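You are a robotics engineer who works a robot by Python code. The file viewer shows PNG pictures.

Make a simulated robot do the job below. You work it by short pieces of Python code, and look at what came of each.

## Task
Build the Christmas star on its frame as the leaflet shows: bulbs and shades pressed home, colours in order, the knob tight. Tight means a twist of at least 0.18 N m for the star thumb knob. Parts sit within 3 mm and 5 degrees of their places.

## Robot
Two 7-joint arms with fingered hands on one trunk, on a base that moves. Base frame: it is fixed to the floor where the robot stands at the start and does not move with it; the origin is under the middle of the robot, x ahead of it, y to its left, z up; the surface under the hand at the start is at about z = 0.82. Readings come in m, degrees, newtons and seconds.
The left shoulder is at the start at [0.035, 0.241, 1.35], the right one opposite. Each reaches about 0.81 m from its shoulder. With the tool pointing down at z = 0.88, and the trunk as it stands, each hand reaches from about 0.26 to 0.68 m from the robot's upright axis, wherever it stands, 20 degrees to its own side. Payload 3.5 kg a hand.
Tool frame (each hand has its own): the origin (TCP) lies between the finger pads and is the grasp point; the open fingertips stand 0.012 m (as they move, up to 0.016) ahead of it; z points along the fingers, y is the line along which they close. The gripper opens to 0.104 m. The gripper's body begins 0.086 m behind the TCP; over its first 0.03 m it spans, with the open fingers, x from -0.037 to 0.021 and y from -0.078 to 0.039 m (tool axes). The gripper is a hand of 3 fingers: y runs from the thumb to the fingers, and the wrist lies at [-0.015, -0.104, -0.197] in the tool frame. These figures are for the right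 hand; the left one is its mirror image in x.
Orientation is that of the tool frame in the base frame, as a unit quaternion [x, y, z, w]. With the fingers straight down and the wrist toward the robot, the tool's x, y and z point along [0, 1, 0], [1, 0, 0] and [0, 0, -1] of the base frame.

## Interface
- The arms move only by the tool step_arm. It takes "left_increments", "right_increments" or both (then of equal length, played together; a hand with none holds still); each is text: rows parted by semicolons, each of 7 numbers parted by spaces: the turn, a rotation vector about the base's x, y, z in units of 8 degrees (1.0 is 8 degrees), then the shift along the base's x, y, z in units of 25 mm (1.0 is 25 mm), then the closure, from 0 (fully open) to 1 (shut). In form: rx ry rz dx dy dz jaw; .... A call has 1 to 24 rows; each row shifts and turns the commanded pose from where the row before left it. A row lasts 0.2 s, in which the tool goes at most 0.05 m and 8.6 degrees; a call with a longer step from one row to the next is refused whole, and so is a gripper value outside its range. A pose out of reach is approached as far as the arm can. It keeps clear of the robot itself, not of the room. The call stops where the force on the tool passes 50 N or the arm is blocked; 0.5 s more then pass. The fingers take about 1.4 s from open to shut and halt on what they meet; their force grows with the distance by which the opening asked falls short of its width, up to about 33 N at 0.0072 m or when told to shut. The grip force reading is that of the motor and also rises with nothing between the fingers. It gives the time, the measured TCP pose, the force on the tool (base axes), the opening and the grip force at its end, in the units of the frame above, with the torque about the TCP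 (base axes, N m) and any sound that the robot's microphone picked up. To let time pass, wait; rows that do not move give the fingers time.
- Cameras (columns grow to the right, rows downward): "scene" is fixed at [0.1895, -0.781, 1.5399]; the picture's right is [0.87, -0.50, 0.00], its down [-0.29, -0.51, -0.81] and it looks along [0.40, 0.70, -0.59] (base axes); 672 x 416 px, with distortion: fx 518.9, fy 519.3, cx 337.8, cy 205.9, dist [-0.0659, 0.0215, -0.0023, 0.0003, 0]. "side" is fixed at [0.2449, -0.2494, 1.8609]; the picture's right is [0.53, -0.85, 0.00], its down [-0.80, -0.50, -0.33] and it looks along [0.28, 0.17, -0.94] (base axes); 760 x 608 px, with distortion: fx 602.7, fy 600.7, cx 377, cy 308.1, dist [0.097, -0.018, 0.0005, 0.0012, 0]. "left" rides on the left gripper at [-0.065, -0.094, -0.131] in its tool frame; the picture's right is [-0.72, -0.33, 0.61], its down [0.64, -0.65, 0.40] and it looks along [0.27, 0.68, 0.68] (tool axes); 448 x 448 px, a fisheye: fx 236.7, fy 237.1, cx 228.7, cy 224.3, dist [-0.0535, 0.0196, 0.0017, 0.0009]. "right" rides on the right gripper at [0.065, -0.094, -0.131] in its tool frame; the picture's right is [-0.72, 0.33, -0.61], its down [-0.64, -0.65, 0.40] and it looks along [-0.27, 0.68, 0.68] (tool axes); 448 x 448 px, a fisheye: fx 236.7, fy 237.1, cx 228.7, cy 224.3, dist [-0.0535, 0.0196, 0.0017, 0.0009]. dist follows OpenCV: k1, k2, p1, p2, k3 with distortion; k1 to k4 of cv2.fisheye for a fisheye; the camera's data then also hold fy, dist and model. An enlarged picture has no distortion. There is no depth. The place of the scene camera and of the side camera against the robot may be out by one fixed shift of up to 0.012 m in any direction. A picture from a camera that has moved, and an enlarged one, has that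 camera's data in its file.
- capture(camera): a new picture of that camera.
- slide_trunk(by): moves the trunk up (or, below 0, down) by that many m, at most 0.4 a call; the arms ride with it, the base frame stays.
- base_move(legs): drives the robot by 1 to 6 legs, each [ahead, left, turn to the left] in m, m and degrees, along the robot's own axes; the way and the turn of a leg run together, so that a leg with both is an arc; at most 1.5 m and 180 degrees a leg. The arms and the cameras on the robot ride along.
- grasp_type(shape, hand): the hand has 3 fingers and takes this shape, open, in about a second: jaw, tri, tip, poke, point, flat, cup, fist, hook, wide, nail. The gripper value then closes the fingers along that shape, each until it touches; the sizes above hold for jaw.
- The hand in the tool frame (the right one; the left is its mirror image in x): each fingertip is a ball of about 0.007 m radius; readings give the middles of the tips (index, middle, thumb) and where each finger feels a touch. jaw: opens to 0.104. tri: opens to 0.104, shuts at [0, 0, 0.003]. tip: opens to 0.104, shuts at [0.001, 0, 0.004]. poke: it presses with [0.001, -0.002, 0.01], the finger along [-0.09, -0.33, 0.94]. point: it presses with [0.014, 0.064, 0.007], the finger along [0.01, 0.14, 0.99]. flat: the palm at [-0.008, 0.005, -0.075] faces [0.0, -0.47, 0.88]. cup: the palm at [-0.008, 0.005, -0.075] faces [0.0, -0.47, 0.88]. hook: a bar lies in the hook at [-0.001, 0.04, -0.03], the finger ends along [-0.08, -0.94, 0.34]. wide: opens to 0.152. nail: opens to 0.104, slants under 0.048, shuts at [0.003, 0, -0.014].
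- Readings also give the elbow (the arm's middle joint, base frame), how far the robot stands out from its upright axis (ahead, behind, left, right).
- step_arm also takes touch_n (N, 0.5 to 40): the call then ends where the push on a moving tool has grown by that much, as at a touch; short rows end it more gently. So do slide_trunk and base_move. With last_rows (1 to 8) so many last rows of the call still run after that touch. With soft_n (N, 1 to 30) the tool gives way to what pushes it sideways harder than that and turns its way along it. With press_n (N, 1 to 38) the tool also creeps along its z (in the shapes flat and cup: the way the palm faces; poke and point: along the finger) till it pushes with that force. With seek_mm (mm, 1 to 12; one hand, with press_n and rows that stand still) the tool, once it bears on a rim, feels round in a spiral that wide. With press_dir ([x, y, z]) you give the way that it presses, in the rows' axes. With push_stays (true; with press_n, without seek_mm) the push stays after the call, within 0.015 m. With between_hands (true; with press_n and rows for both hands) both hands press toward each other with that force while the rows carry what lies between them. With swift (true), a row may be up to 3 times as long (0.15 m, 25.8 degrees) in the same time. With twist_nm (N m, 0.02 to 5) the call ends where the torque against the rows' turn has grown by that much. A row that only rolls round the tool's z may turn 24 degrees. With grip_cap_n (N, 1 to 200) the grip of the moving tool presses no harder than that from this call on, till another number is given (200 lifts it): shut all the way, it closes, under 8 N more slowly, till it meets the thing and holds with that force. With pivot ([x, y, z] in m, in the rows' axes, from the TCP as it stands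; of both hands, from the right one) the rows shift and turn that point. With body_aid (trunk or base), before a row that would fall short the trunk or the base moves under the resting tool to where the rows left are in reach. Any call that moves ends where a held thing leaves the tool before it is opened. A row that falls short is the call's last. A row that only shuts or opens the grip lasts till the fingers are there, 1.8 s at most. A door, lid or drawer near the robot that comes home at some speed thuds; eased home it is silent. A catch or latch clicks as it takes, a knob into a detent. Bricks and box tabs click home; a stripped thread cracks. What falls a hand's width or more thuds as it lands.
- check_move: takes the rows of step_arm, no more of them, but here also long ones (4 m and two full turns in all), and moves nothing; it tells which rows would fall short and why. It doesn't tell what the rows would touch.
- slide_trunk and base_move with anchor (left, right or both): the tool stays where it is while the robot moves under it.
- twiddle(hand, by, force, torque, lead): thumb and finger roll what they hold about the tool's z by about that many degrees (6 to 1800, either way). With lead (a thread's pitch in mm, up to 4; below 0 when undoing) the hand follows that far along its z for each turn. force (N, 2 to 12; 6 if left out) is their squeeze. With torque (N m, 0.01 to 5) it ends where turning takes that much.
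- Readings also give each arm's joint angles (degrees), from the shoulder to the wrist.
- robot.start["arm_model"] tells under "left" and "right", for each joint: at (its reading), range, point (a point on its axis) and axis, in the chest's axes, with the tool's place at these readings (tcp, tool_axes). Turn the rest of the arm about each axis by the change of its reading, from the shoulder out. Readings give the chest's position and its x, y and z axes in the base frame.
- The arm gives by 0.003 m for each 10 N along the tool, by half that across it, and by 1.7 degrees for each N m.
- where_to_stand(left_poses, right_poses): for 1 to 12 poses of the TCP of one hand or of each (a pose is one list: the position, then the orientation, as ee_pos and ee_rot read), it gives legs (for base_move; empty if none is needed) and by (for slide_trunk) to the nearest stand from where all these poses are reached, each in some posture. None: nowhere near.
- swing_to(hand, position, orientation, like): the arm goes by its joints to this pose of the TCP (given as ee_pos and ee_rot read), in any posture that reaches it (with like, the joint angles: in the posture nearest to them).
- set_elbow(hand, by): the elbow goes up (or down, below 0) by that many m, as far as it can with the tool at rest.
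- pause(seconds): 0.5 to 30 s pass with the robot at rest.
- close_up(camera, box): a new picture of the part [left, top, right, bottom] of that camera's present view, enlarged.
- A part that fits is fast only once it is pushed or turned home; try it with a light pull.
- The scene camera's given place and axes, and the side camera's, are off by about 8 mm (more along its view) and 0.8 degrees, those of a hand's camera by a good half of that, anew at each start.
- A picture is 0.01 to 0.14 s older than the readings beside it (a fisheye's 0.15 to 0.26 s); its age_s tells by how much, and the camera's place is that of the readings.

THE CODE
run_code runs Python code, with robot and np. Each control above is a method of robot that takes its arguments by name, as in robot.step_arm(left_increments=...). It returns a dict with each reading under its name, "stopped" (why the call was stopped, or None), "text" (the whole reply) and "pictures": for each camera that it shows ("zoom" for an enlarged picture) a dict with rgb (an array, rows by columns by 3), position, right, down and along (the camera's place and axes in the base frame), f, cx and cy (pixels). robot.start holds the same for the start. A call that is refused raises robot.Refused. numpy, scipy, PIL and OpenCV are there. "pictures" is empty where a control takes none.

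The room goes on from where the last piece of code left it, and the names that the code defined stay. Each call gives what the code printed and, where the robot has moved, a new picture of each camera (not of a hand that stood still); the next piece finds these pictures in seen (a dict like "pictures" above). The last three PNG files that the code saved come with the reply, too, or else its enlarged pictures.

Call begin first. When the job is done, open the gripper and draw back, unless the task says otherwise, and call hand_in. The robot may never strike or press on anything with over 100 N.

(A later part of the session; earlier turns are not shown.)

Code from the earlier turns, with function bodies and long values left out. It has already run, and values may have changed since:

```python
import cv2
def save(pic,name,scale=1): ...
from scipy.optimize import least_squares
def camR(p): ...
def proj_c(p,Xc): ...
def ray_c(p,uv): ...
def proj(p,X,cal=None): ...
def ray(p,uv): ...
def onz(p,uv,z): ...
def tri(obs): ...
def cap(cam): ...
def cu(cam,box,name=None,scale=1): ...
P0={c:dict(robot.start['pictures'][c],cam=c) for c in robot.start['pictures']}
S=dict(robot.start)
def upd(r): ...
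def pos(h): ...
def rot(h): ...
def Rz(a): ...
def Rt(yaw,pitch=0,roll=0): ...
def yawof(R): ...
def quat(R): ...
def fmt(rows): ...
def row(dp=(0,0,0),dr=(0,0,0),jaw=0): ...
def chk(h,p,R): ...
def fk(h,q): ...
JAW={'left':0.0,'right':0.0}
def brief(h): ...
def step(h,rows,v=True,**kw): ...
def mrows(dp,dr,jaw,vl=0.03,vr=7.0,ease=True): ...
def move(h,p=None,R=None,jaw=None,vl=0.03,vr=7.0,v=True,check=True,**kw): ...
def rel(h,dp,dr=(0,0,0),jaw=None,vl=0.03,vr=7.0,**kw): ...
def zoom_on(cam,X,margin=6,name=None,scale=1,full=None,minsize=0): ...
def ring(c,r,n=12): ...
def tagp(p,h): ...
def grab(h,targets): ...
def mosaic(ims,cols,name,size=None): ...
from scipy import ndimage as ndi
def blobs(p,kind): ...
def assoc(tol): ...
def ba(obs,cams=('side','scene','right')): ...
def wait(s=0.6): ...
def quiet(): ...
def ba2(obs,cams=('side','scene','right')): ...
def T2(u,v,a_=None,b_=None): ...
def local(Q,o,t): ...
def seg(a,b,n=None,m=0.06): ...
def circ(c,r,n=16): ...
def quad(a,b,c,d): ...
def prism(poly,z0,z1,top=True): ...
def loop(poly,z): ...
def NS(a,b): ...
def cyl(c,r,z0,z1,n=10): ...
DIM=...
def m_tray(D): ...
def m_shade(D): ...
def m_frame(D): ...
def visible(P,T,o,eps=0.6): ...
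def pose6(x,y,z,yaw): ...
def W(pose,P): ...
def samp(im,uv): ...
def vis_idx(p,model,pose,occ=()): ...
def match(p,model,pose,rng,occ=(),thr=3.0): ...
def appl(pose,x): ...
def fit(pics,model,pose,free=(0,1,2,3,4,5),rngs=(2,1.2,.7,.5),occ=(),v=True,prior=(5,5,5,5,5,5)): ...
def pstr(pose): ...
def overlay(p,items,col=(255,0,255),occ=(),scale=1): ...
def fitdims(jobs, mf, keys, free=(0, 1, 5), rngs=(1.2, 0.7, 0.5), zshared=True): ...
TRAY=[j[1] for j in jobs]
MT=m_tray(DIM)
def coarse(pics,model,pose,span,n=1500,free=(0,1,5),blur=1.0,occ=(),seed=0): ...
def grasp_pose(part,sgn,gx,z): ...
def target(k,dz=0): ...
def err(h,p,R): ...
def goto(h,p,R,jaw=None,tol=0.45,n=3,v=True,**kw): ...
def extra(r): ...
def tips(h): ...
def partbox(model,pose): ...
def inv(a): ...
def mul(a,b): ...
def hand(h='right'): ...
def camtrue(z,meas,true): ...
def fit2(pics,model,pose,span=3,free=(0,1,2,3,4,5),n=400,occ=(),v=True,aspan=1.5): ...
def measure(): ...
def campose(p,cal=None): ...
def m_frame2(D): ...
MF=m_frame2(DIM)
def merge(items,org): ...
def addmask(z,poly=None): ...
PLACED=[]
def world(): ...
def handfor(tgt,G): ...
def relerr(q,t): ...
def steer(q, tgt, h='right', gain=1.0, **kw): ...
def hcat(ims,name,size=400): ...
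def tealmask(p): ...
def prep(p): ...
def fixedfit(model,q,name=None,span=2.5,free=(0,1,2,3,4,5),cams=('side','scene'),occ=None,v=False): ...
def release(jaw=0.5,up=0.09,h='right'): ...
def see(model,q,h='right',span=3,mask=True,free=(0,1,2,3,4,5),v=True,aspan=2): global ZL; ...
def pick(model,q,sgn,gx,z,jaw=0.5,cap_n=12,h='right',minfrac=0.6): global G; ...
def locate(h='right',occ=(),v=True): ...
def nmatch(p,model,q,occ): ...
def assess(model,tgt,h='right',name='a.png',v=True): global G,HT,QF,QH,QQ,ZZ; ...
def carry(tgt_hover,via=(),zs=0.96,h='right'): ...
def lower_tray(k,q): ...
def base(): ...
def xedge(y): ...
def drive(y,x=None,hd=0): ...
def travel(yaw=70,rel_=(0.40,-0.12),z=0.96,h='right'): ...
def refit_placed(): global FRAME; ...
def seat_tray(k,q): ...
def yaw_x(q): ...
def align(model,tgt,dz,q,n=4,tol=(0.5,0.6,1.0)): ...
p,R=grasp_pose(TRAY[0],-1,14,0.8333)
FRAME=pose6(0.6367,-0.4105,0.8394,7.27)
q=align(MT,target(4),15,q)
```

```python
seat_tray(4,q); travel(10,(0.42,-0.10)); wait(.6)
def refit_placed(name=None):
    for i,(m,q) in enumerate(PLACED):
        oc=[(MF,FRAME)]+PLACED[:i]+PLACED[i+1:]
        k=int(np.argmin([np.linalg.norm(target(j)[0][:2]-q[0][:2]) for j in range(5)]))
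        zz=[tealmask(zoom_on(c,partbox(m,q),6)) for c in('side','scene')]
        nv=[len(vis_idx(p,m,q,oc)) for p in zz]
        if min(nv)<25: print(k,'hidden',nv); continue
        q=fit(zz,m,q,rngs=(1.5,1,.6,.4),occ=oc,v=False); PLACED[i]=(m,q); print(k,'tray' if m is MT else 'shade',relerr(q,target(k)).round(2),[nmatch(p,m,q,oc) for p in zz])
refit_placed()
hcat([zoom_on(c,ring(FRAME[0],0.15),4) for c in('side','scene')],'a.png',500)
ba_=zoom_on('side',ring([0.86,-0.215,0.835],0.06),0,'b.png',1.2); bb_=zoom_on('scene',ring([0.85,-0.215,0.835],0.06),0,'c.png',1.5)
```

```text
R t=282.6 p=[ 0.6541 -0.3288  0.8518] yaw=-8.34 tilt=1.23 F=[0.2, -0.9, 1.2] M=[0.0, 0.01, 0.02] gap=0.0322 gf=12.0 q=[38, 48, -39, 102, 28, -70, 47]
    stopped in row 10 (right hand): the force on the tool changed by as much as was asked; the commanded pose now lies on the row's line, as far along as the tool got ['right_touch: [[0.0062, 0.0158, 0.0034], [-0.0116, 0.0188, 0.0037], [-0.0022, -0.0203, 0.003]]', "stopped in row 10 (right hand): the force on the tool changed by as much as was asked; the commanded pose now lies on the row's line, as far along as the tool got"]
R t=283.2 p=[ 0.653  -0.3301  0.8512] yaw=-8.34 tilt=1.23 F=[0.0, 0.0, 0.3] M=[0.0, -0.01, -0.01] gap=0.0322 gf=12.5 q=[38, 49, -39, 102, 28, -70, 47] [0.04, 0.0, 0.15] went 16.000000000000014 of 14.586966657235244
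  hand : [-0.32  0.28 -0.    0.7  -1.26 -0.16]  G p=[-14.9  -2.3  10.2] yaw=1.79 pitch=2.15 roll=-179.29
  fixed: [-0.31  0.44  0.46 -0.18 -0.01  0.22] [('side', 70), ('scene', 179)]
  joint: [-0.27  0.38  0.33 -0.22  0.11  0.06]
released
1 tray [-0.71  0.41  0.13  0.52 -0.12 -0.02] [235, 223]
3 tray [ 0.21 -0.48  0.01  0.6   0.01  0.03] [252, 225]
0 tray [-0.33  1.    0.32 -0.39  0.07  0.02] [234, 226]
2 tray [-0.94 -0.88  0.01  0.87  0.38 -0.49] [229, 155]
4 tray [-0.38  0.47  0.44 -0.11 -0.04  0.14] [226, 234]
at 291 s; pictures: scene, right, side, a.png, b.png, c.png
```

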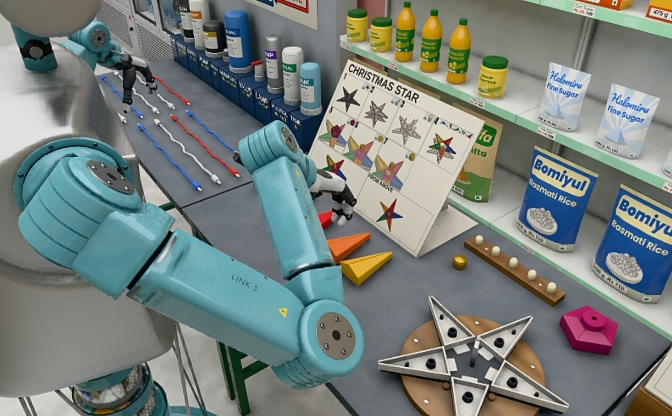

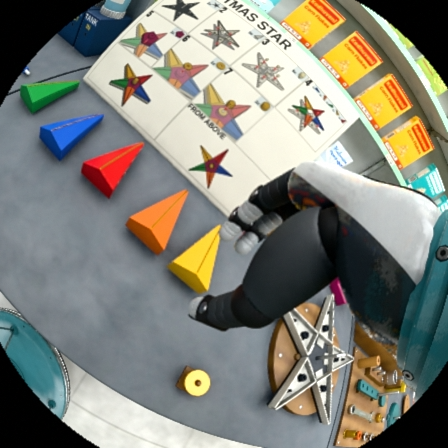

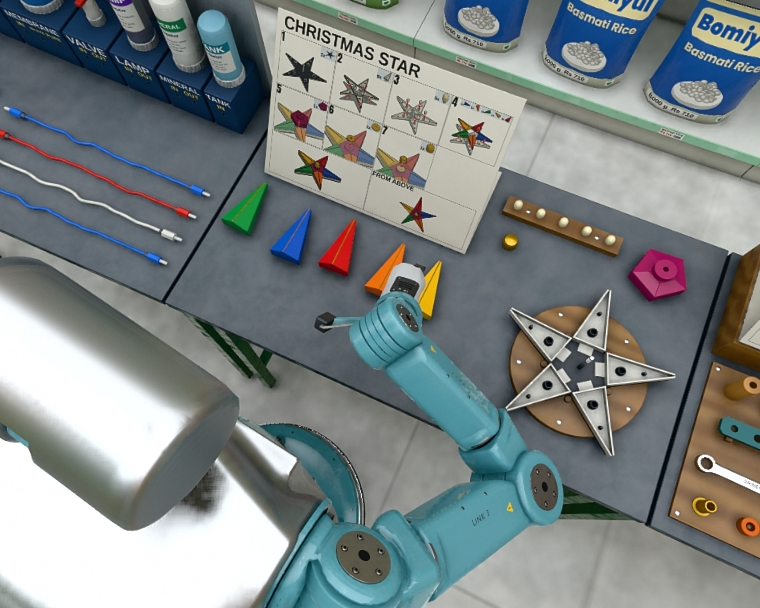

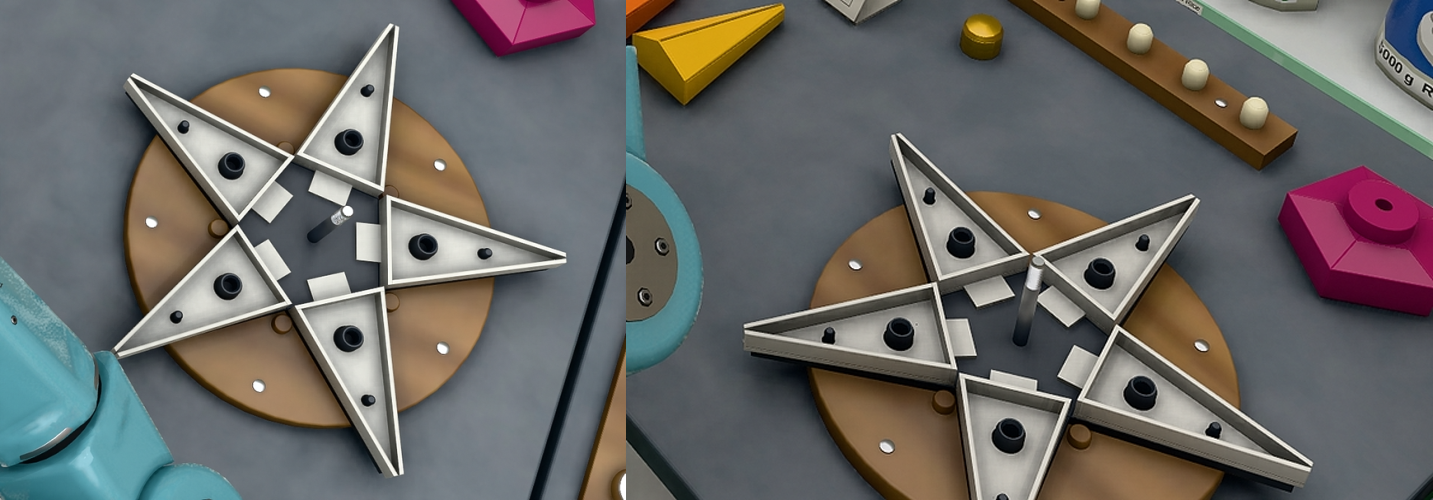

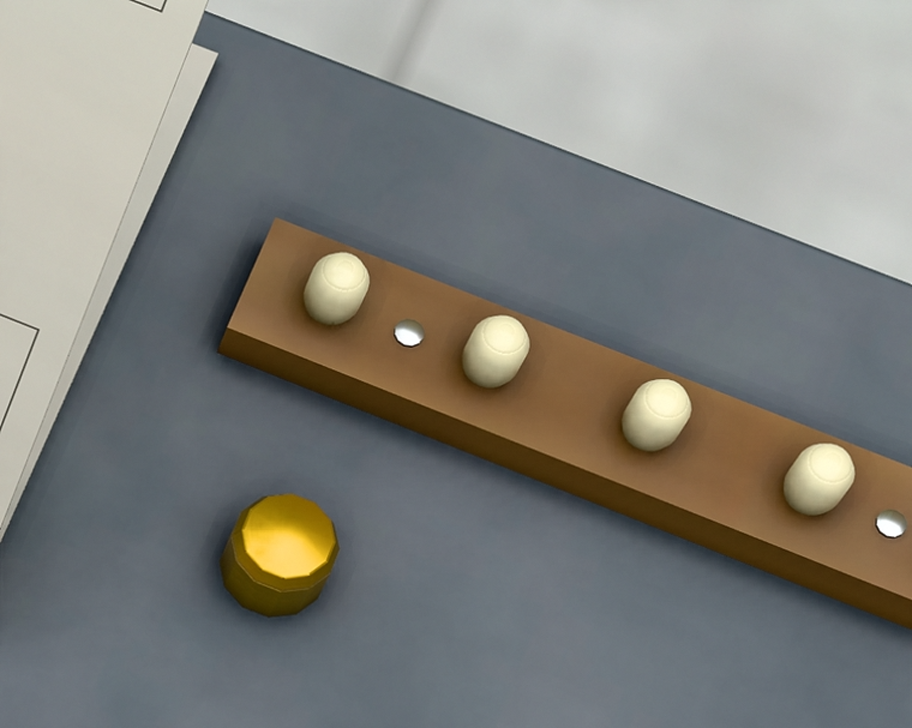

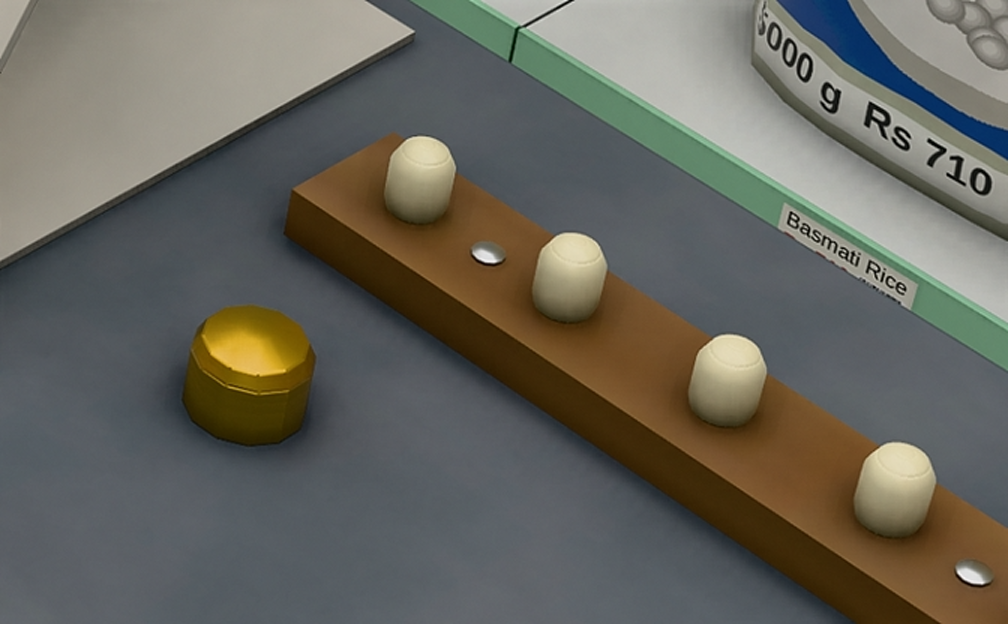

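```python
for k,(u,v) in {'b1':((346,271),(426,151)),'b2':((505,334),(575,249)),'b3':((667,398),(734,351)),'b4':((832,463),(903,460)),'knob':((289,536),(255,340)),'rack':((226,328),(291,191))}.items(): print(k,*T2(u,v,ba_,bb_))
print('shelf',[tri([(P0['side'],u),(P0['scene'],v)]) for u,v in[((672,134),(526,248)),((476,71),(477,103)),((393,12),(357,26))]])
from scipy.spatial import ConvexHull
class Rev:
    def __init__(s,*profs,extra=None):
        s.profs=profs; s.extra=extra; T=[]
        for pr in profs:
            a=np.linspace(0,2*np.pi,9)
            for (r0,z0),(r1,z1) in zip([(0,pr[0][1])]+list(pr),list(pr)+[(0,pr[-1][1])]):
                r0*=.9;r1*=.9
                for i in range(8): T+=quad((r0*np.cos(a[i]),r0*np.sin(a[i]),z0),(r0*np.cos(a[i+1]),r0*np.sin(a[i+1]),z0),(r1*np.cos(a[i+1]),r1*np.sin(a[i+1]),z1),(r1*np.cos(a[i]),r1*np.sin(a[i]),z1))
        s.T=np.array(T,float)
    def __getitem__(s,i): assert i==1; return s.T
    def at(s,p,pose,n=48):
        E=[]
        for pr in s.profs:
            P=np.vstack([circ((0,0,z),r,48)[:,:3] for r,z in pr]); o,Rc=campose(p); v=W(pose,P)-o; c=v.mean(0); c/=np.linalg.norm(c)
            e1=np.cross(c,[.3,.5,.1]); e1/=np.linalg.norm(e1); e2=np.cross(c,e1); uv=np.c_[v@e1,v@e2]/(v@c)[:,None]
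            hv=ConvexHull(uv).vertices; A=P[hv]; B=np.roll(A,-1,0); L=np.linalg.norm(uv[hv]-np.roll(uv[hv],-1,0),axis=1); cs=np.r_[0,np.cumsum(L)]
            t=(np.arange(n)+.5)/n*cs[-1]; j=np.searchsorted(cs,t)-1; f=((t-cs[j])/L[j])[:,None]; d=B[j]-A[j]
            E.append(np.c_[A[j]+d*f,d/np.linalg.norm(d,axis=1)[:,None]])
        if s.extra is not None: E.append(s.extra)
        return np.vstack(E),s.T
def gm(model,p,pose): return model.at(p,pose) if isinstance(model,Rev) else model
def fitr(pics,model,pose,free=(0,1,2),rngs=(2,1.2,.7,.5),occ=(),v=True,prior=(5,5,5,3,3,3)):
    free=list(free)
    for rng in rngs:
        ms=[gm(model,p,pose) for p in pics]; M=[match(p,m,pose,rng,occ) for p,m in zip(pics,ms)]
        def res(y):
            x=np.zeros(6); x[free]=y; q=appl(pose,x)
            return np.concatenate([((proj(p,W(q,mm[0][m[0],:3]))-m[1])*m[2]).sum(1)*m[3] for p,m,mm in zip(pics,M,ms) if len(m[0])]+[0.15*y/np.array(prior)[free]])
        s=least_squares(res,np.zeros(len(free)),loss='cauchy',f_scale=rng*0.25); x=np.zeros(6); x[free]=s.x; pose=appl(pose,x)
    if v: print('  fit',pstr(pose),'n',[(len(m[0]),len(vis_idx(p,mm,pose,occ))) for p,m,mm in zip(pics,M,ms)],'med %.2f'%np.median(np.abs(s.fun)))
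    return pose
def ovr(p,model,pose,**k): return overlay(p,[(gm(model,p,pose),pose)],**k)
def bulbprof(d): return [(d[0],-d[1]),(d[2],-d[3]),(d[2],-d[4]),(d[5],0)]
bd=np.array([4.2,18,6.5,14,4,4.2]); b0=T2((505,334),(575,249),ba_,bb_)[0]; q=(b0,np.eye(3))
for it in range(6):
    m=Rev(bulbprof(bd)); q=fitr([ba_,bb_],m,q,v=False); tg=[match(p,m.at(p,q),q,0.8) for p in(ba_,bb_)]
    def res(d):
        out=[]
        for p,t in zip((ba_,bb_),tg):
            uv=proj(p,W(q,np.vstack([circ((0,0,z),r,48)[:,:3] for r,z in bulbprof(d)]))); H=ConvexHull(uv).equations
            out.append((t[1]@H[:,:2].T+H[:,2]).max(1)*t[3])
        return np.r_[np.concatenate(out),0.03*(d-bd)]
    bd=least_squares(res,bd,loss='cauchy',f_scale=.15,diff_step=1e-3).x
print(bd,pstr(q)); MB=Rev(bulbprof(bd))
hcat([ovr(ba_,MB,q)[280:420,430:570],ovr(bb_,MB,q)[210:350,500:640]],'a.png',420)
```

```text
b1 [ 0.8582 -0.1789  0.8509] [0.09, 0.09]
b2 [ 0.8639 -0.2221  0.8504] [0.14, 0.14]
b3 [ 0.8693 -0.2656  0.8506] [0.07, 0.07]
b4 [ 0.8747 -0.3094  0.8507] [0.07, 0.07]
knob [ 0.7898 -0.2012  0.8392] [0.03, 0.03]
rack [ 0.8379 -0.1588  0.8328] [0.06, 0.06]
shelf [(array([ 0.9045, -0.3194,  0.9792]), [88.13, 88.13]), (array([ 0.9144, -0.0339,  1.0694]), [18.13, 18.13]), (array([0.7232, 0.0491, 1.2571]), [30.68, 30.68])]
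[ 5.6603 16.7426  6.6191 13.5475  3.5102  3.915 ] p=[ 861.6 -222.8  853.5] yaw=0.00 pitch=0.00 roll=0.00
at 291 s; pictures: a.png
```

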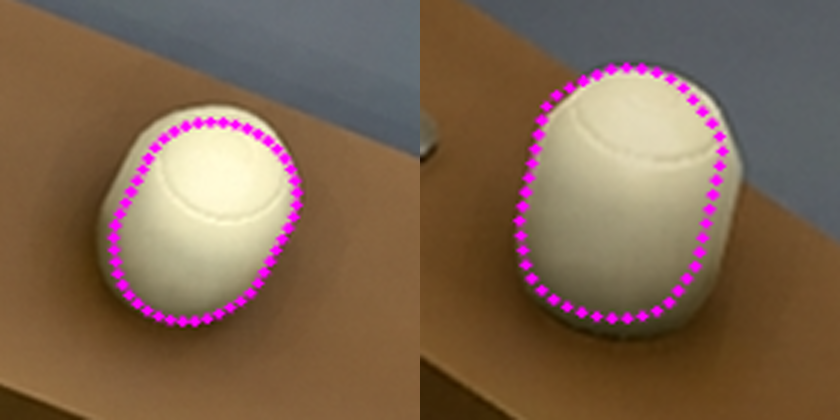

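```python
bd=np.array([5.2,18,8,13.5,4,5.2]); q=(b0,np.eye(3))
for it in range(8):
    m=Rev(bulbprof(bd))
    tg=[match(p,m.at(p,q),q,1.2 if it<3 else .6) for p in(ba_,bb_)]
    def res(y):
        out=[]; d=y[:6]; qq=(q[0]+y[6:]/1000,q[1])
        for p,t in zip((ba_,bb_),tg):
            uv=proj(p,W(qq,np.vstack([circ((0,0,z),r,48)[:,:3] for r,z in bulbprof(d)]))); H=ConvexHull(uv).equations
            out.append((t[1]@H[:,:2].T+H[:,2]).max(1)*t[3])
        return np.r_[np.concatenate(out),0.05*(d-bd),(qq[0]-b0)*1000*.5]
    y=least_squares(res,np.r_[bd,0,0,0],loss='cauchy',f_scale=.15).x; bd=y[:6]; q=(q[0]+y[6:]/1000,q[1])
print(bd,pstr(q)); MB=Rev(bulbprof(bd))
ims=[ovr(ba_,MB,q)[280:420,430:570],ovr(bb_,MB,q)[210:350,500:640]]
BULB=[]
for i in range(5):
    q0=(q[0]+(i-1)*np.array([0.0055,-0.0436,0]),np.eye(3)); zz=[zoom_on(c,ring(q0[0],0.02),0) for c in('side','scene')]; BULB.append(fitr(zz,MB,q0))
# sockets
s1=zoom_on('side',ring(target(1)[0],0.02),0); s2=zoom_on('scene',ring(target(1)[0],0.02),0)
def crop(p,X,r): 
    u=proj(p,X)[0].round().astype(int); return p['rgb'][max(u[1]-r,0):u[1]+r,max(u[0]-r,0):u[0]+r]
hcat(ims+[np.clip(crop(s,target(1,8)[0],55)*2.5,0,255).astype(np.uint8) for s in(s1,s2)],'a.png',380)
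```

```text
[ 6.3506 17.4277  7.4607 13.9836  4.2954  5.3155] p=[ 864.  -221.9  850.6] yaw=0.00 pitch=0.00 roll=0.00
  fit p=[ 858.6 -178.2  850.6] yaw=0.00 pitch=0.00 roll=0.00 n [(46, 48), (47, 48)] med 0.04
  fit p=[ 864.  -221.8  850.7] yaw=0.00 pitch=0.00 roll=0.00 n [(48, 48), (46, 48)] med 0.04
  fit p=[ 869.4 -265.4  850.7] yaw=0.00 pitch=0.00 roll=0.00 n [(48, 48), (47, 48)] med 0.04
  fit p=[ 875.1 -308.9  850.5] yaw=0.00 pitch=0.00 roll=0.00 n [(48, 48), (47, 48)] med 0.04
  fit p=[ 880.7 -352.5  850.5] yaw=0.00 pitch=0.00 roll=0.00 n [(48, 48), (48, 48)] med 0.05
at 291 s; pictures: a.png
```

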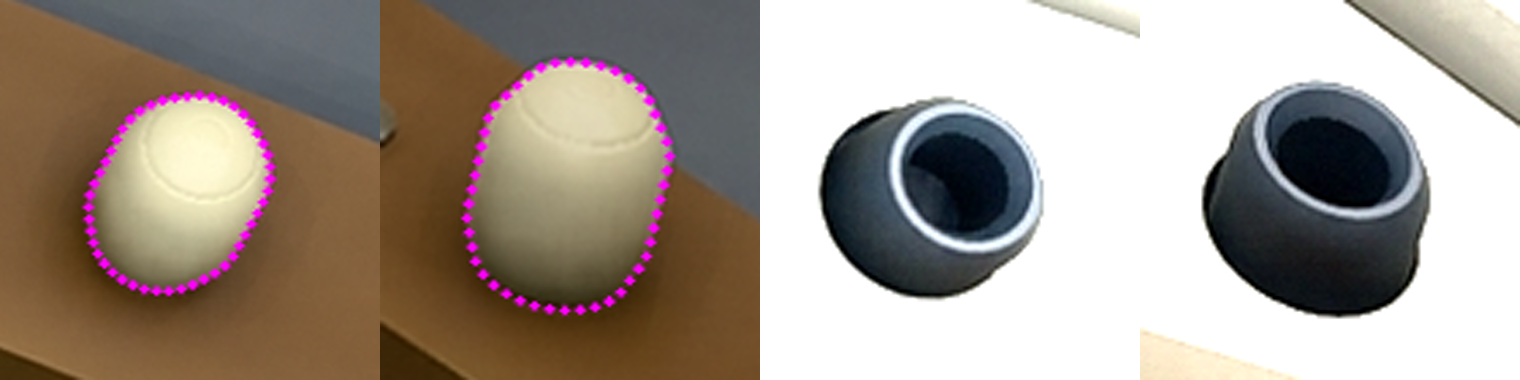

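```python
DIM.update(so=6.0,si=5.0,sz=12.0,sb=4.2,sbz=10.0)
def m_sock(D):
    E=[circ((0,0,D['sz']),D['so'],20),circ((0,0,D['sz']),D['si'],20),circ((0,0,D['sbz']),D['sb'],20)]; T=[]
    a=np.linspace(0,2*np.pi,17)
    for i in range(16): T+=quad(*[(r*np.cos(t),r*np.sin(t),D['sz']-.05) for r,t in[(D['si']+.1,a[i]),(D['so']-.1,a[i]),(D['so']-.1,a[i+1]),(D['si']+.1,a[i+1])]])
    return np.vstack(E),np.array(T)
def bright(p,g=2.5): 
    p=dict(p); p['rgb']=np.clip(p['rgb']*g,0,255).astype(np.uint8); p.pop('f32b',None); return p
FRAME=pose6(0.6369,-0.4100,0.8394,7.27)
jobs=[[[bright(zoom_on(c,ring(target(k)[0],0.02),0)) for c in('side','scene')],target(k)] for k in range(5)]
fitdims(jobs,m_sock,['so','si','sb','sbz'],free=(0,1),rngs=(.6,.4,.3,.3)); SOCK=[j[1] for j in jobs]; MK=m_sock(DIM)
for k in range(5): print(relerr(SOCK[k],target(k)).round(2))
hcat([crop({**p,'rgb':overlay(p,[(MK,j[1])],scale=1)},W(j[1],[0,0,8]),45) for j in jobs[:2] for p in j[0]],'a.png',300)
travel(20,(0.42,-0.2)); drive(-0.2,x=0.15,hd=20)
r=upd(robot.grasp_type(shape='tri',hand='right')); JAW['right']=0
for j in(0.6,0.75,0.85): step('right',[row(jaw=j)],v=False); print(j,S['right_finger_gap'],S['right_fingertips'])
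for b in BULB[::4]: print(chk('right',b[0]+[0,0,-0.005],Rt(40))['text'].split('\n')[0])
```

```text
{'so': np.float64(6.16), 'si': np.float64(5.32), 'sb': np.float64(4.12), 'sbz': np.float64(10.12)} med 0.05851256874353029
p=[ 702.  -401.7  840. ] yaw=7.27 pitch=0.00 roll=0.00
p=[ 664.8 -469.6  840. ] yaw=-64.73 pitch=0.00 roll=0.00
p=[ 588.8 -455.3  840. ] yaw=-136.73 pitch=0.00 roll=0.00
p=[ 579.  -378.5  840. ] yaw=151.27 pitch=0.00 roll=0.00
p=[ 649.  -345.4  840. ] yaw=79.27 pitch=0.00 roll=0.00
[-0.38 -0.01  0.65  0.    0.    0.  ]
[-0.2  -0.22  0.65  0.    0.    0.  ]
[ 0.06 -0.04  0.65  0.    0.    0.  ]
[-0.08  0.2   0.65  0.    0.    0.  ]
[-0.25  0.13  0.65  0.    0.    0.  ]
base [ 0.1494 -0.2005 20.4   ] None []
0.6 0.0411 [[0.0091, 0.026, 0.0031], [-0.0089, 0.0271, 0.0032], [0.0002, -0.0281, 0.0027]]
0.75 0.0253 [[0.009, 0.0179, 0.0025], [-0.0087, 0.0177, 0.0023], [0.0004, -0.0179, 0.0025]]
0.85 0.0168 [[0.0096, 0.0154, 0.0045], [-0.0091, 0.0125, 0.003], [0.0, -0.0141, 0.0018]]
every row is in reach
every row is in reach
at 300 s; pictures: scene, right, left, side, a.png
```

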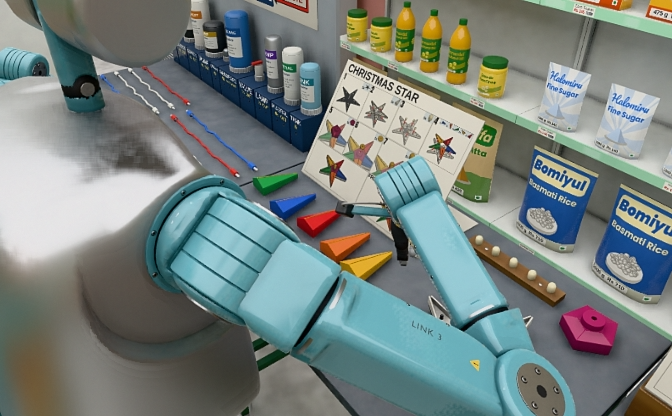

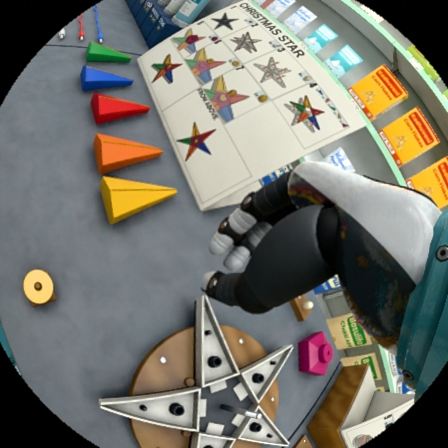

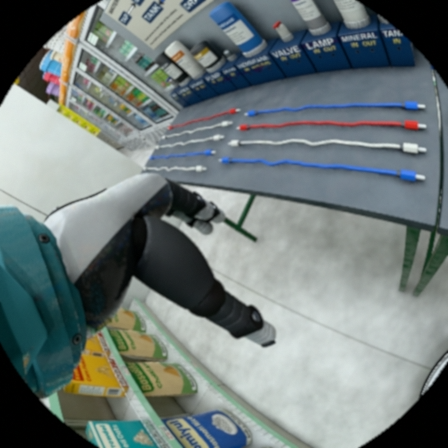

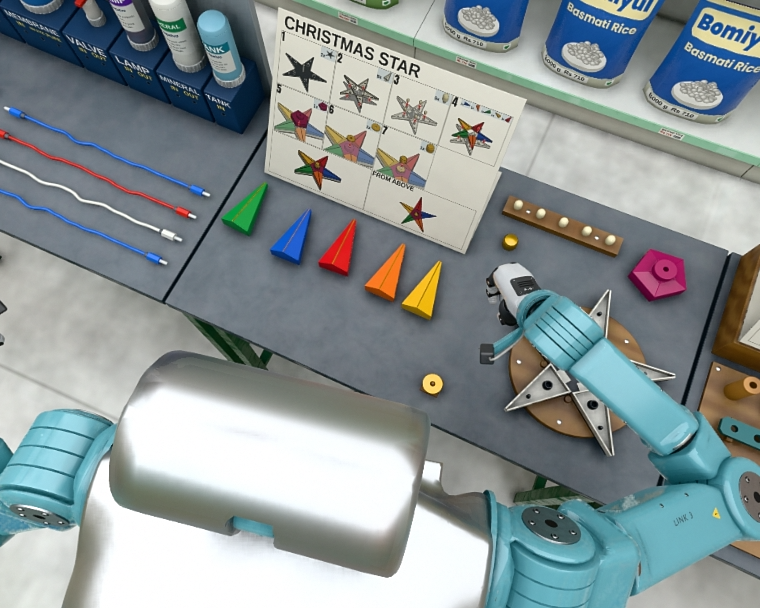

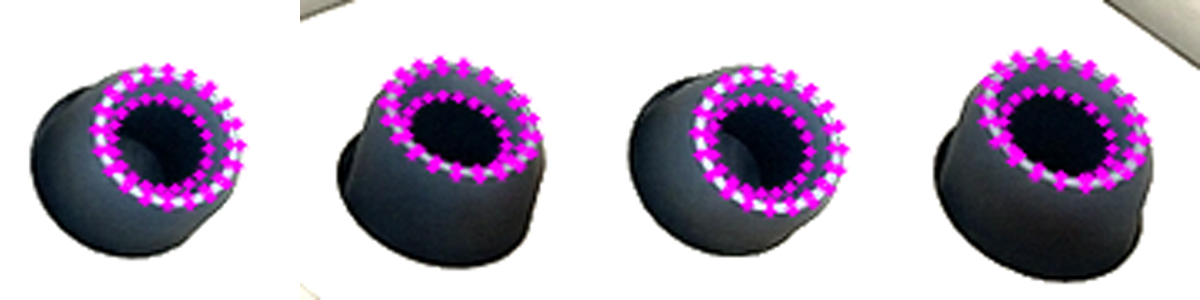

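```python
def coarse_xy(pics,model,pose,span=3,free=(0,1)):
    best=None
    ms=gm(model,pics[0],pose)
    return coarse(pics[:1],ms,pose,span,240,free=free,blur=0.5)
def seebulb(q,v=True):
    global ZL
    z=zoom_on('right',ring(q[0]-[0,0,0.009],0.018),4); ZL=z
    q2=fitr([z],MB,coarse_xy([z],MB,q),(0,1),rngs=(1,.6,.4),v=False); m=match(z,MB.at(z,q2),q2,0.35)
    if v: print('  seen',((q2[0]-q[0])*1000).round(2),'match',len(m[0]))
    return q2,len(m[0])
YB=40; RB=Rt(YB)
def bulb_tcp(q,z=0.846): p=q[0]-RB@[0,0.0016,0]; p[2]=z; return p
i=4
step('right',[row(jaw=0.72)],v=False)
move('right',[0.80,-0.36,0.95],RB,v=False); move('right',bulb_tcp(BULB[i],0.88),RB); wait(.6)
q,n=seebulb(BULB[i]); im1=ovr(ZL,MB,q)
move('right',bulb_tcp(q,0.86),RB,vl=0.01,touch_n=3); wait(.6); q,n=seebulb(q); print((pos('right')-bulb_tcp(q))*1000)
hcat([im1,ovr(ZL,MB,q)],'a.png',400)
```

```text
R t=304.3 p=[ 0.8781 -0.3524  0.879 ] yaw=39.95 tilt=0.26 F=[0.5, 0.0, 0.1] M=[0.0, -0.03, 0.02] gap=0.0276 gf=0.0 q=[57, 42, -36, 60, 65, -59, -20]
  seen [ 1.78 -0.49  0.  ] match 45
R t=306.0 p=[ 0.8808 -0.3534  0.8586] yaw=39.84 tilt=0.16 F=[1.1, 0.6, -0.6] M=[0.01, 0.0, 0.03] gap=0.0276 gf=0.1 q=[56, 40, -36, 56, 65, -57, -23]
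  seen [0.27 0.13 0.  ] match 48
[-0.7707  0.196  12.8   ]
at 307 s; pictures: scene, right, side, a.png
```

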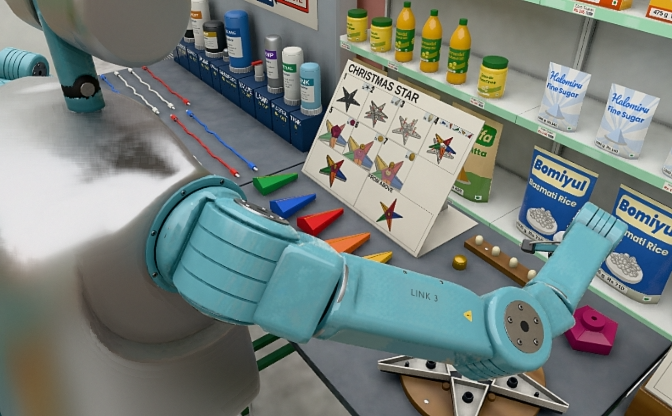

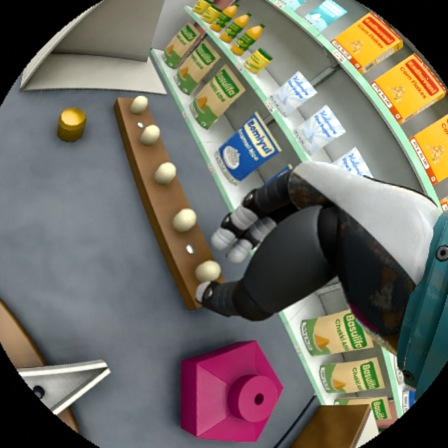

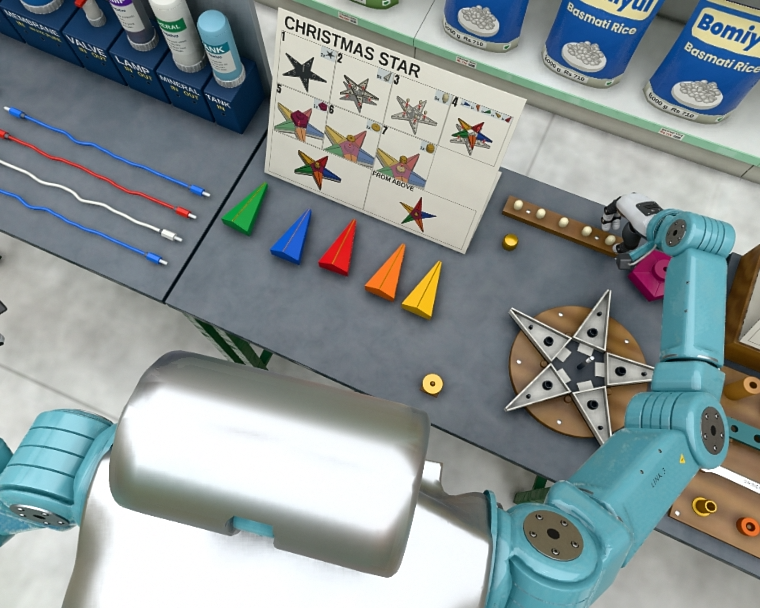

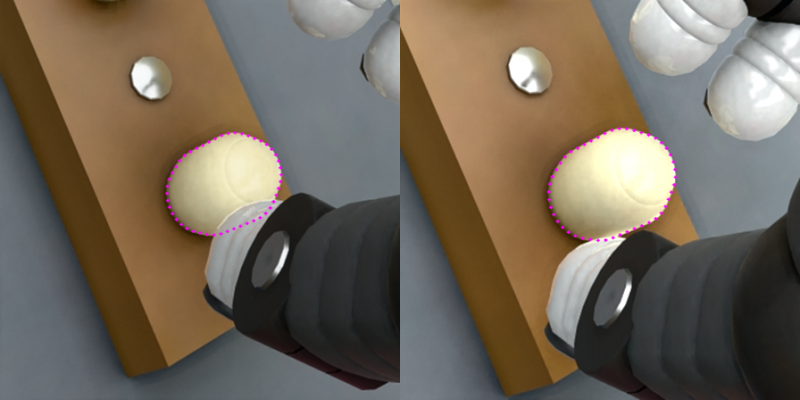

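```python
r=move('right',[0.8803,-0.3535,0.8465],vl=0.004,touch_n=2.5); wait(.5)
step('right',[row(jaw=1.0)],grip_cap_n=12); wait(.5); print(brief('right'),S['right_mean force'],S['right_fingertips'])
z0=zoom_on('right',ring(pos('right')-[0,0,0.008],0.022),4)
r=rel('right',[0,0,0.02],vl=0.004,touch_n=10); wait(.6); print(S['right_mean force'],S['right_fingertips'])
X=ring(pos('right')-[0,0,0.008],0.022)
hcat([z0,zoom_on('right',X,4),crop(zoom_on('side',X,4),X.mean(0),130),crop(zoom_on('scene',X,4),X.mean(0),130)],'a.png',380)
```

```text
R t=308.0 p=[ 0.8797 -0.3538  0.8466] yaw=39.84 tilt=0.32 F=[0.4, -0.3, 1.0] M=[-0.02, 0.02, 0.01] gap=0.0276 gf=0.1 q=[55, 40, -35, 54, 66, -55, -25]
R t=309.8 p=[ 0.8798 -0.3533  0.8467] yaw=39.84 tilt=0.32 F=[0.9, 0.5, 0.8] M=[0.05, -0.03, -0.01] gap=0.0056 gf=8.6 q=[55, 40, -35, 54, 66, -55, -25]
    None ['left_mean force: [0.06, 0.17, -0.26]', 'right_mean force: [0.34, 0.3, 0.2]', 'right_touch: [[0.0059, 0.0044, 0.0049], [-0.0049, 0.0058, 0.0046], [0.0001, -0.0069, 0.0029]]']
R t=310.3 p=[ 0.8797 -0.3533  0.8465] yaw=39.84 tilt=0.36 F=[-0.6, 0.5, -0.5] M=[0.03, -0.01, 0.02] gap=0.0051 gf=8.0 q=[55, 40, -35, 54, 66, -55, -25] [0.17, 1.15, 0.03] [[0.0091, 0.0085, 0.0042], [-0.0094, 0.0095, 0.0038], [-0.0004, -0.012, 0.0034]]
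R t=312.0 p=[ 0.8811 -0.3533  0.8677] yaw=39.84 tilt=0.32 F=[-0.4, -0.4, -0.5] M=[0.01, 0.01, 0.01] gap=0.0047 gf=8.8 q=[56, 41, -35, 57, 65, -58, -23]
    None ['right_touch: [[0.0055, 0.0052, 0.0053], [-0.0051, 0.0042, 0.004], [0.0002, -0.007, 0.0035]]']
[0.14, -0.12, -0.24] [[0.0091, 0.0085, 0.0042], [-0.0094, 0.0085, 0.004], [-0.0006, -0.0129, 0.0027]]
at 313 s; pictures: scene, right, side, a.png
```

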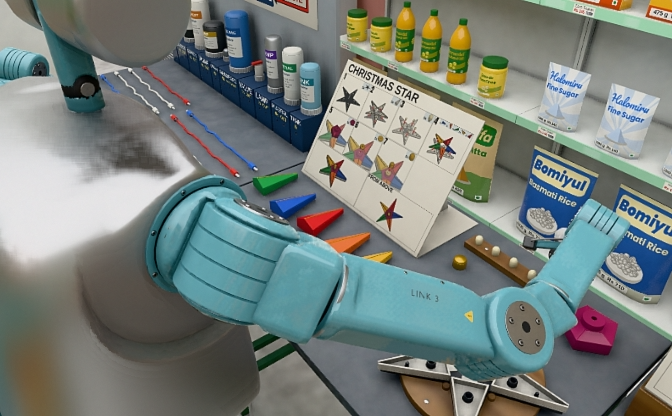

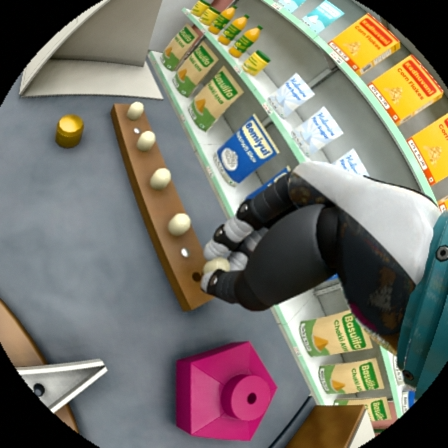

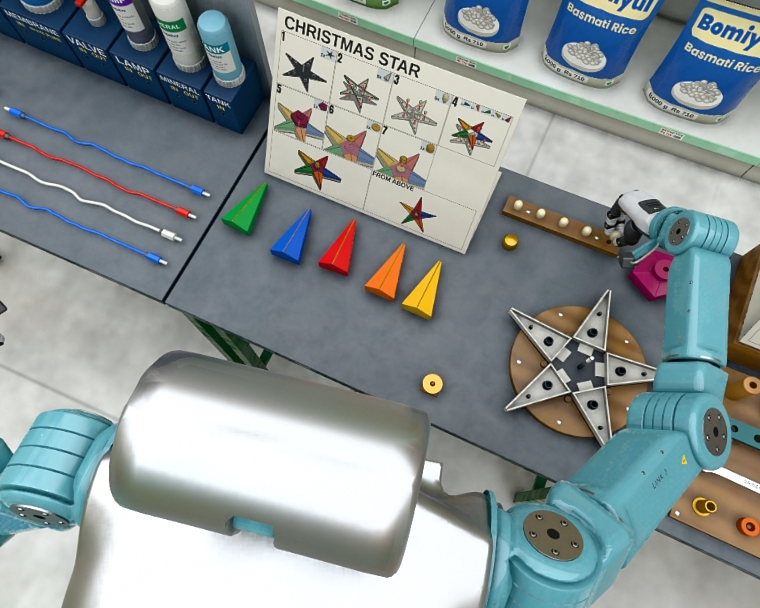

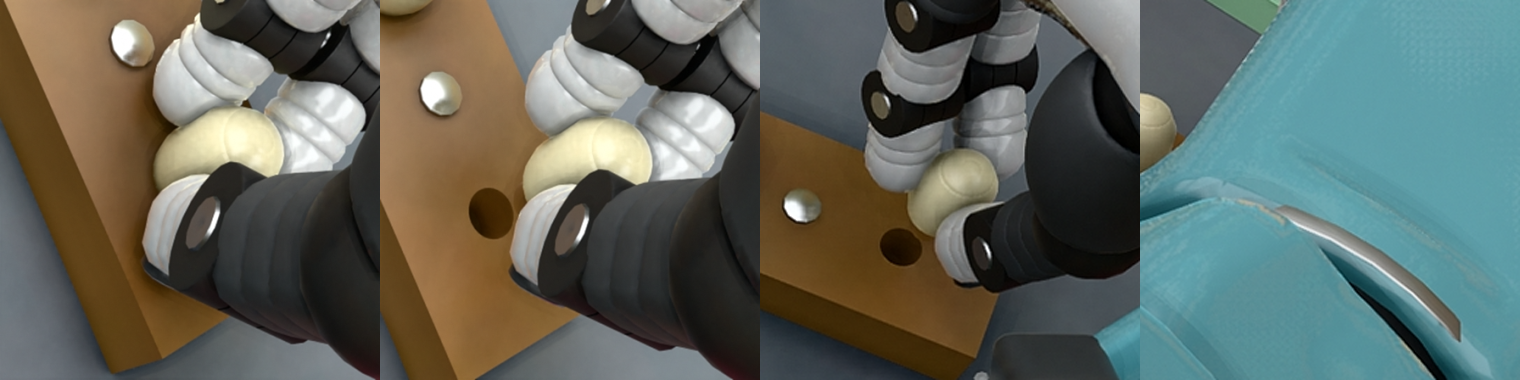

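```python
move('right',pos('right')+[0,0,0.08],v=False); move('right',[0.66,-0.36,0.95],Rt(15),v=False)
drive(-0.08,x=0.13,hd=0)
k=0; move('right',np.r_[SOCK[k][0][:2],0.95],Rt(0),v=False); move('right',np.r_[SOCK[k][0][:2],0.888],Rt(0),vl=0.02); wait(.6)
X=ring(pos('right')-[0,0,0.018],0.025); zz=[zoom_on(c,X,4) for c in('right','side','scene')]
hcat([zz[0],crop(zz[1],X.mean(0),130),crop(zz[2],X.mean(0),130)],'a.png',500)
```

```text
base [ 0.1308 -0.0809 -0.3   ] None ['right_touch: [[0.0057, 0.0049, 0.0051], [-0.0047, 0.0054, 0.0044], [0.0007, -0.0074, 0.0025]]']
R t=321.6 p=[ 0.6997 -0.4036  0.8865] yaw=-0.16 tilt=0.26 F=[0.0, 0.0, -0.3] M=[-0.02, -0.01, 0.01] gap=0.0033 gf=12.0 q=[44, 47, -37, 96, 39, -68, 31]
    None ['right_touch: [[0.006, 0.0061, 0.005], [-0.0057, 0.0046, 0.004], [0.0007, -0.0064, 0.0038]]']
at 322 s; pictures: scene, right, left, side, a.png
```

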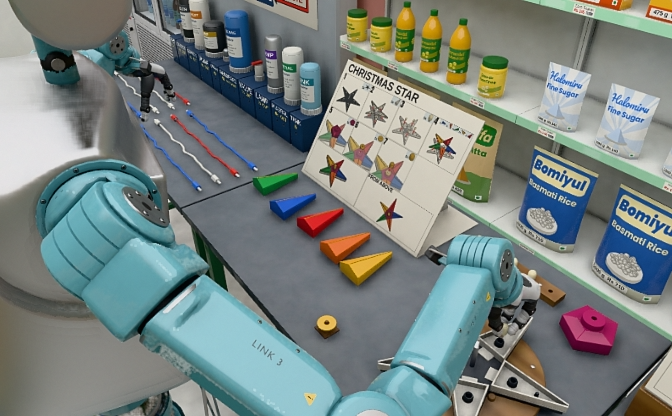

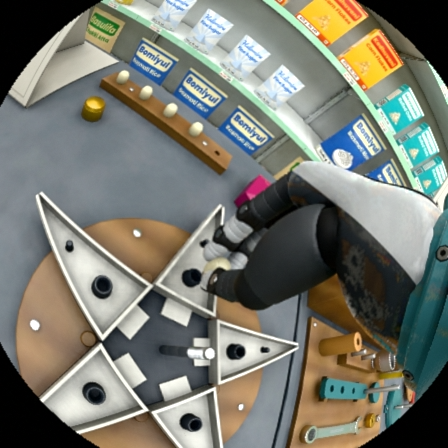

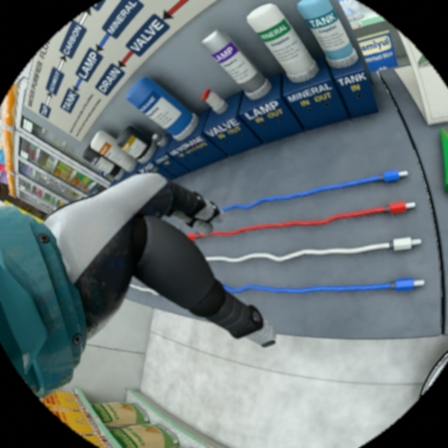

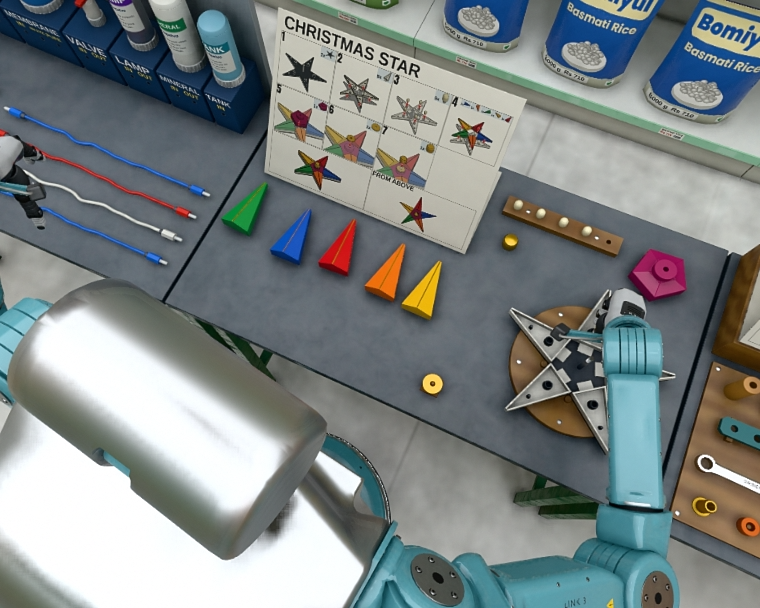

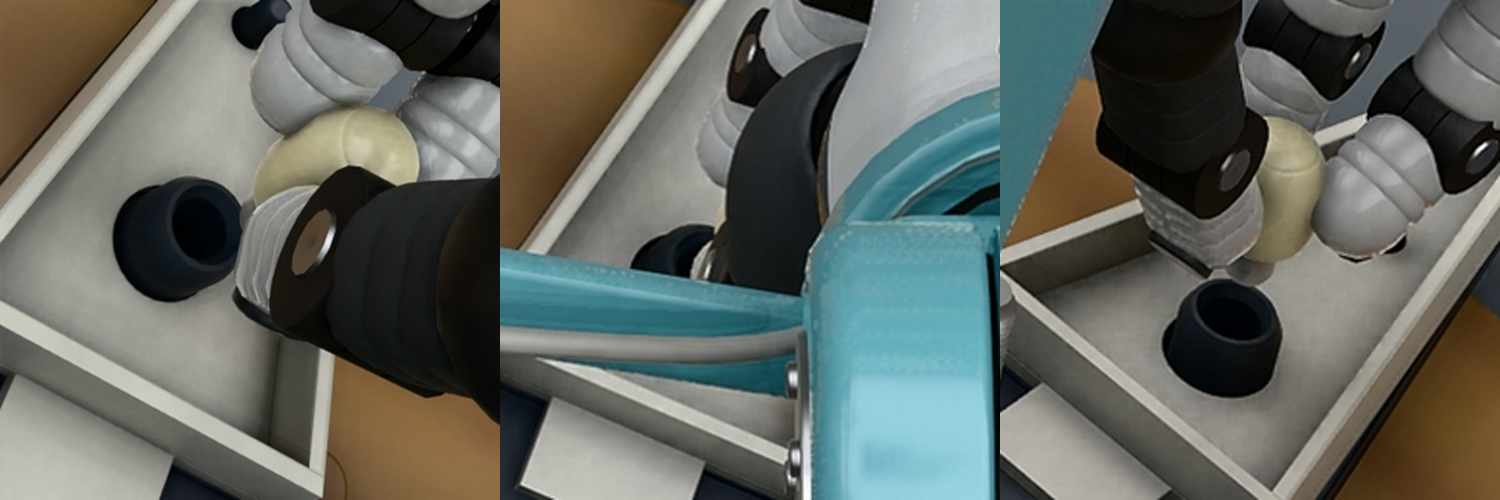

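```python
def cream(p):
    im=p['rgb'].astype(float); R,G_,B=im[...,0],im[...,1],im[...,2]
    return (B<0.86*G_)&(G_>0.84*R)&(G_>55)&(B>0.4*G_)
def prepb(p):
    m=cream(p); m=cv2.morphologyEx(m.astype(np.uint8),cv2.MORPH_OPEN,np.ones((3,3),np.uint8))
    p['mask']=~(cv2.dilate(m,np.ones((9,9),np.uint8))>0); return p
def bulbfit(pics,q,free=(0,1,2,3,4),span=3):
    # silhouette fit: the outline must enclose all cream pixels and hug them where it is not hidden
    D=[]
    for p in pics:
        m=cv2.morphologyEx(cream(p).astype(np.uint8),cv2.MORPH_OPEN,np.ones((3,3),np.uint8)); lab,n=ndi.label(m); c=proj(p,q[0]-[0,0,0.009])[0]
        o,Rc=campose(p); mpp=((q[0]-o)@Rc[:,2])/p['f']*1000
        yy,xx=np.nonzero(m); near=np.hypot(xx-c[0],yy-c[1])*mpp<9
        if near.sum()*mpp**2<25: continue
        l=np.bincount(lab[yy[near],xx[near]]).argmax(); cs=cv2.findContours((lab==l).astype(np.uint8),cv2.RETR_EXTERNAL,cv2.CHAIN_APPROX_NONE)[0][0][:,0].astype(float)
        D.append((p,cs[::max(1,len(cs)//120)],mpp))
    P=np.vstack([circ((0,0,z),r,36)[:,:3] for r,z in bulbprof(bd)]); free=list(free)
    def dist(x):
        qq=appl((W(q,[0,0,-9]),q[1]),x); qq=(W(qq,[0,0,9]),qq[1]); out=[]
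        for p,cs,mpp in D:
            H=ConvexHull(proj(p,W(qq,P))).equations; out.append(((cs@H[:,:2].T+H[:,2]).max(1)+0.5)*mpp)
        return qq,out
    def cost(y):
        x=np.zeros(6); x[free]=y; d=np.concatenate(dist(x)[1])
        return np.where(d>0,np.log1p((d/0.25)**2)*2,np.minimum(np.log1p((d/0.25)**2),1.0)).sum()+(x[3:]**2).sum()/9
    from scipy.optimize import minimize
    rs=np.random.RandomState(0); best=None; Y=rs.uniform(-span,span,(150,len(free))); Y[0]=0; Y[:,np.array(free)>2]*=0.5
    for y in Y[np.argsort([cost(y) for y in Y])[:3]]:
        s=minimize(cost,y,method='Nelder-Mead',options=dict(xatol=.02,fatol=.05,initial_simplex=np.vstack([y,y+np.eye(len(y))*.7]),maxfev=400))
        if best is None or s.fun<best.fun: best=s
    x=np.zeros(6); x[free]=best.x; qq,d=dist(x)
    return qq,[(p['cam'],int((abs(e)<.3).sum()),len(e)) for (p,_,_),e in zip(D,d)]
def sockrel(q,k,L=26):
    tip=W(q,[0,0,-L]); s=W(SOCK[k],[0,0,12]); return np.r_[(tip-s)[:2]*1000,(q[0]-s)[2]*1000],np.degrees(q[1][:2,2])
GB=(np.array([0.0002,0,-0.0052]),np.diag([1.,-1,-1]))
def assess_b(k,name='a.png'):
    global HT,GB,ZZ
    fix,zw,full=locate(v=False); HT=mul(fix,hand()); q=mul(HT,GB); q=(q[0],np.eye(3)); X=ring(q[0]-[0,0,0.016],0.022)
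    z=zoom_on('right',X,2,full=full); z['fix']=fix
    f=fitr([bright(z,1.5)],MK,SOCK[k],(0,1),rngs=(.8,.5,.3),v=False); ds=(f[0]-SOCK[k][0])*1000
    zs=[zoom_on(c,X,2) for c in('side','scene')]
    q,n=bulbfit([z]+zs,q); GB=mul(inv(HT),q); e,t=sockrel(q,k); print('  tip xy / top above socket',e.round(2),'tilt',t.round(1),n,'socket seen',ds.round(2),'GB',(GB[0]*1000).round(1))
    ZZ=[z]+zs; MBS=Rev(bulbprof(bd),[(3.9,-28),(3.9,-17)])
    if name: hcat([ovr(z,MBS,q)]+[crop({**p,'rgb':ovr(p,MBS,q)},X.mean(0),110) for p in zs],name,400)
    return q
q=assess_b(0)
```

```text
tip xy / top above socket [-4.09 -1.88 37.25] tilt [9.3 1.7] [('right', 66, 142), ('scene', 65, 195)] socket seen [0.09 0.   0.  ] GB [ 0.8  4.2 -2.9]
at 322 s; pictures: a.png
```

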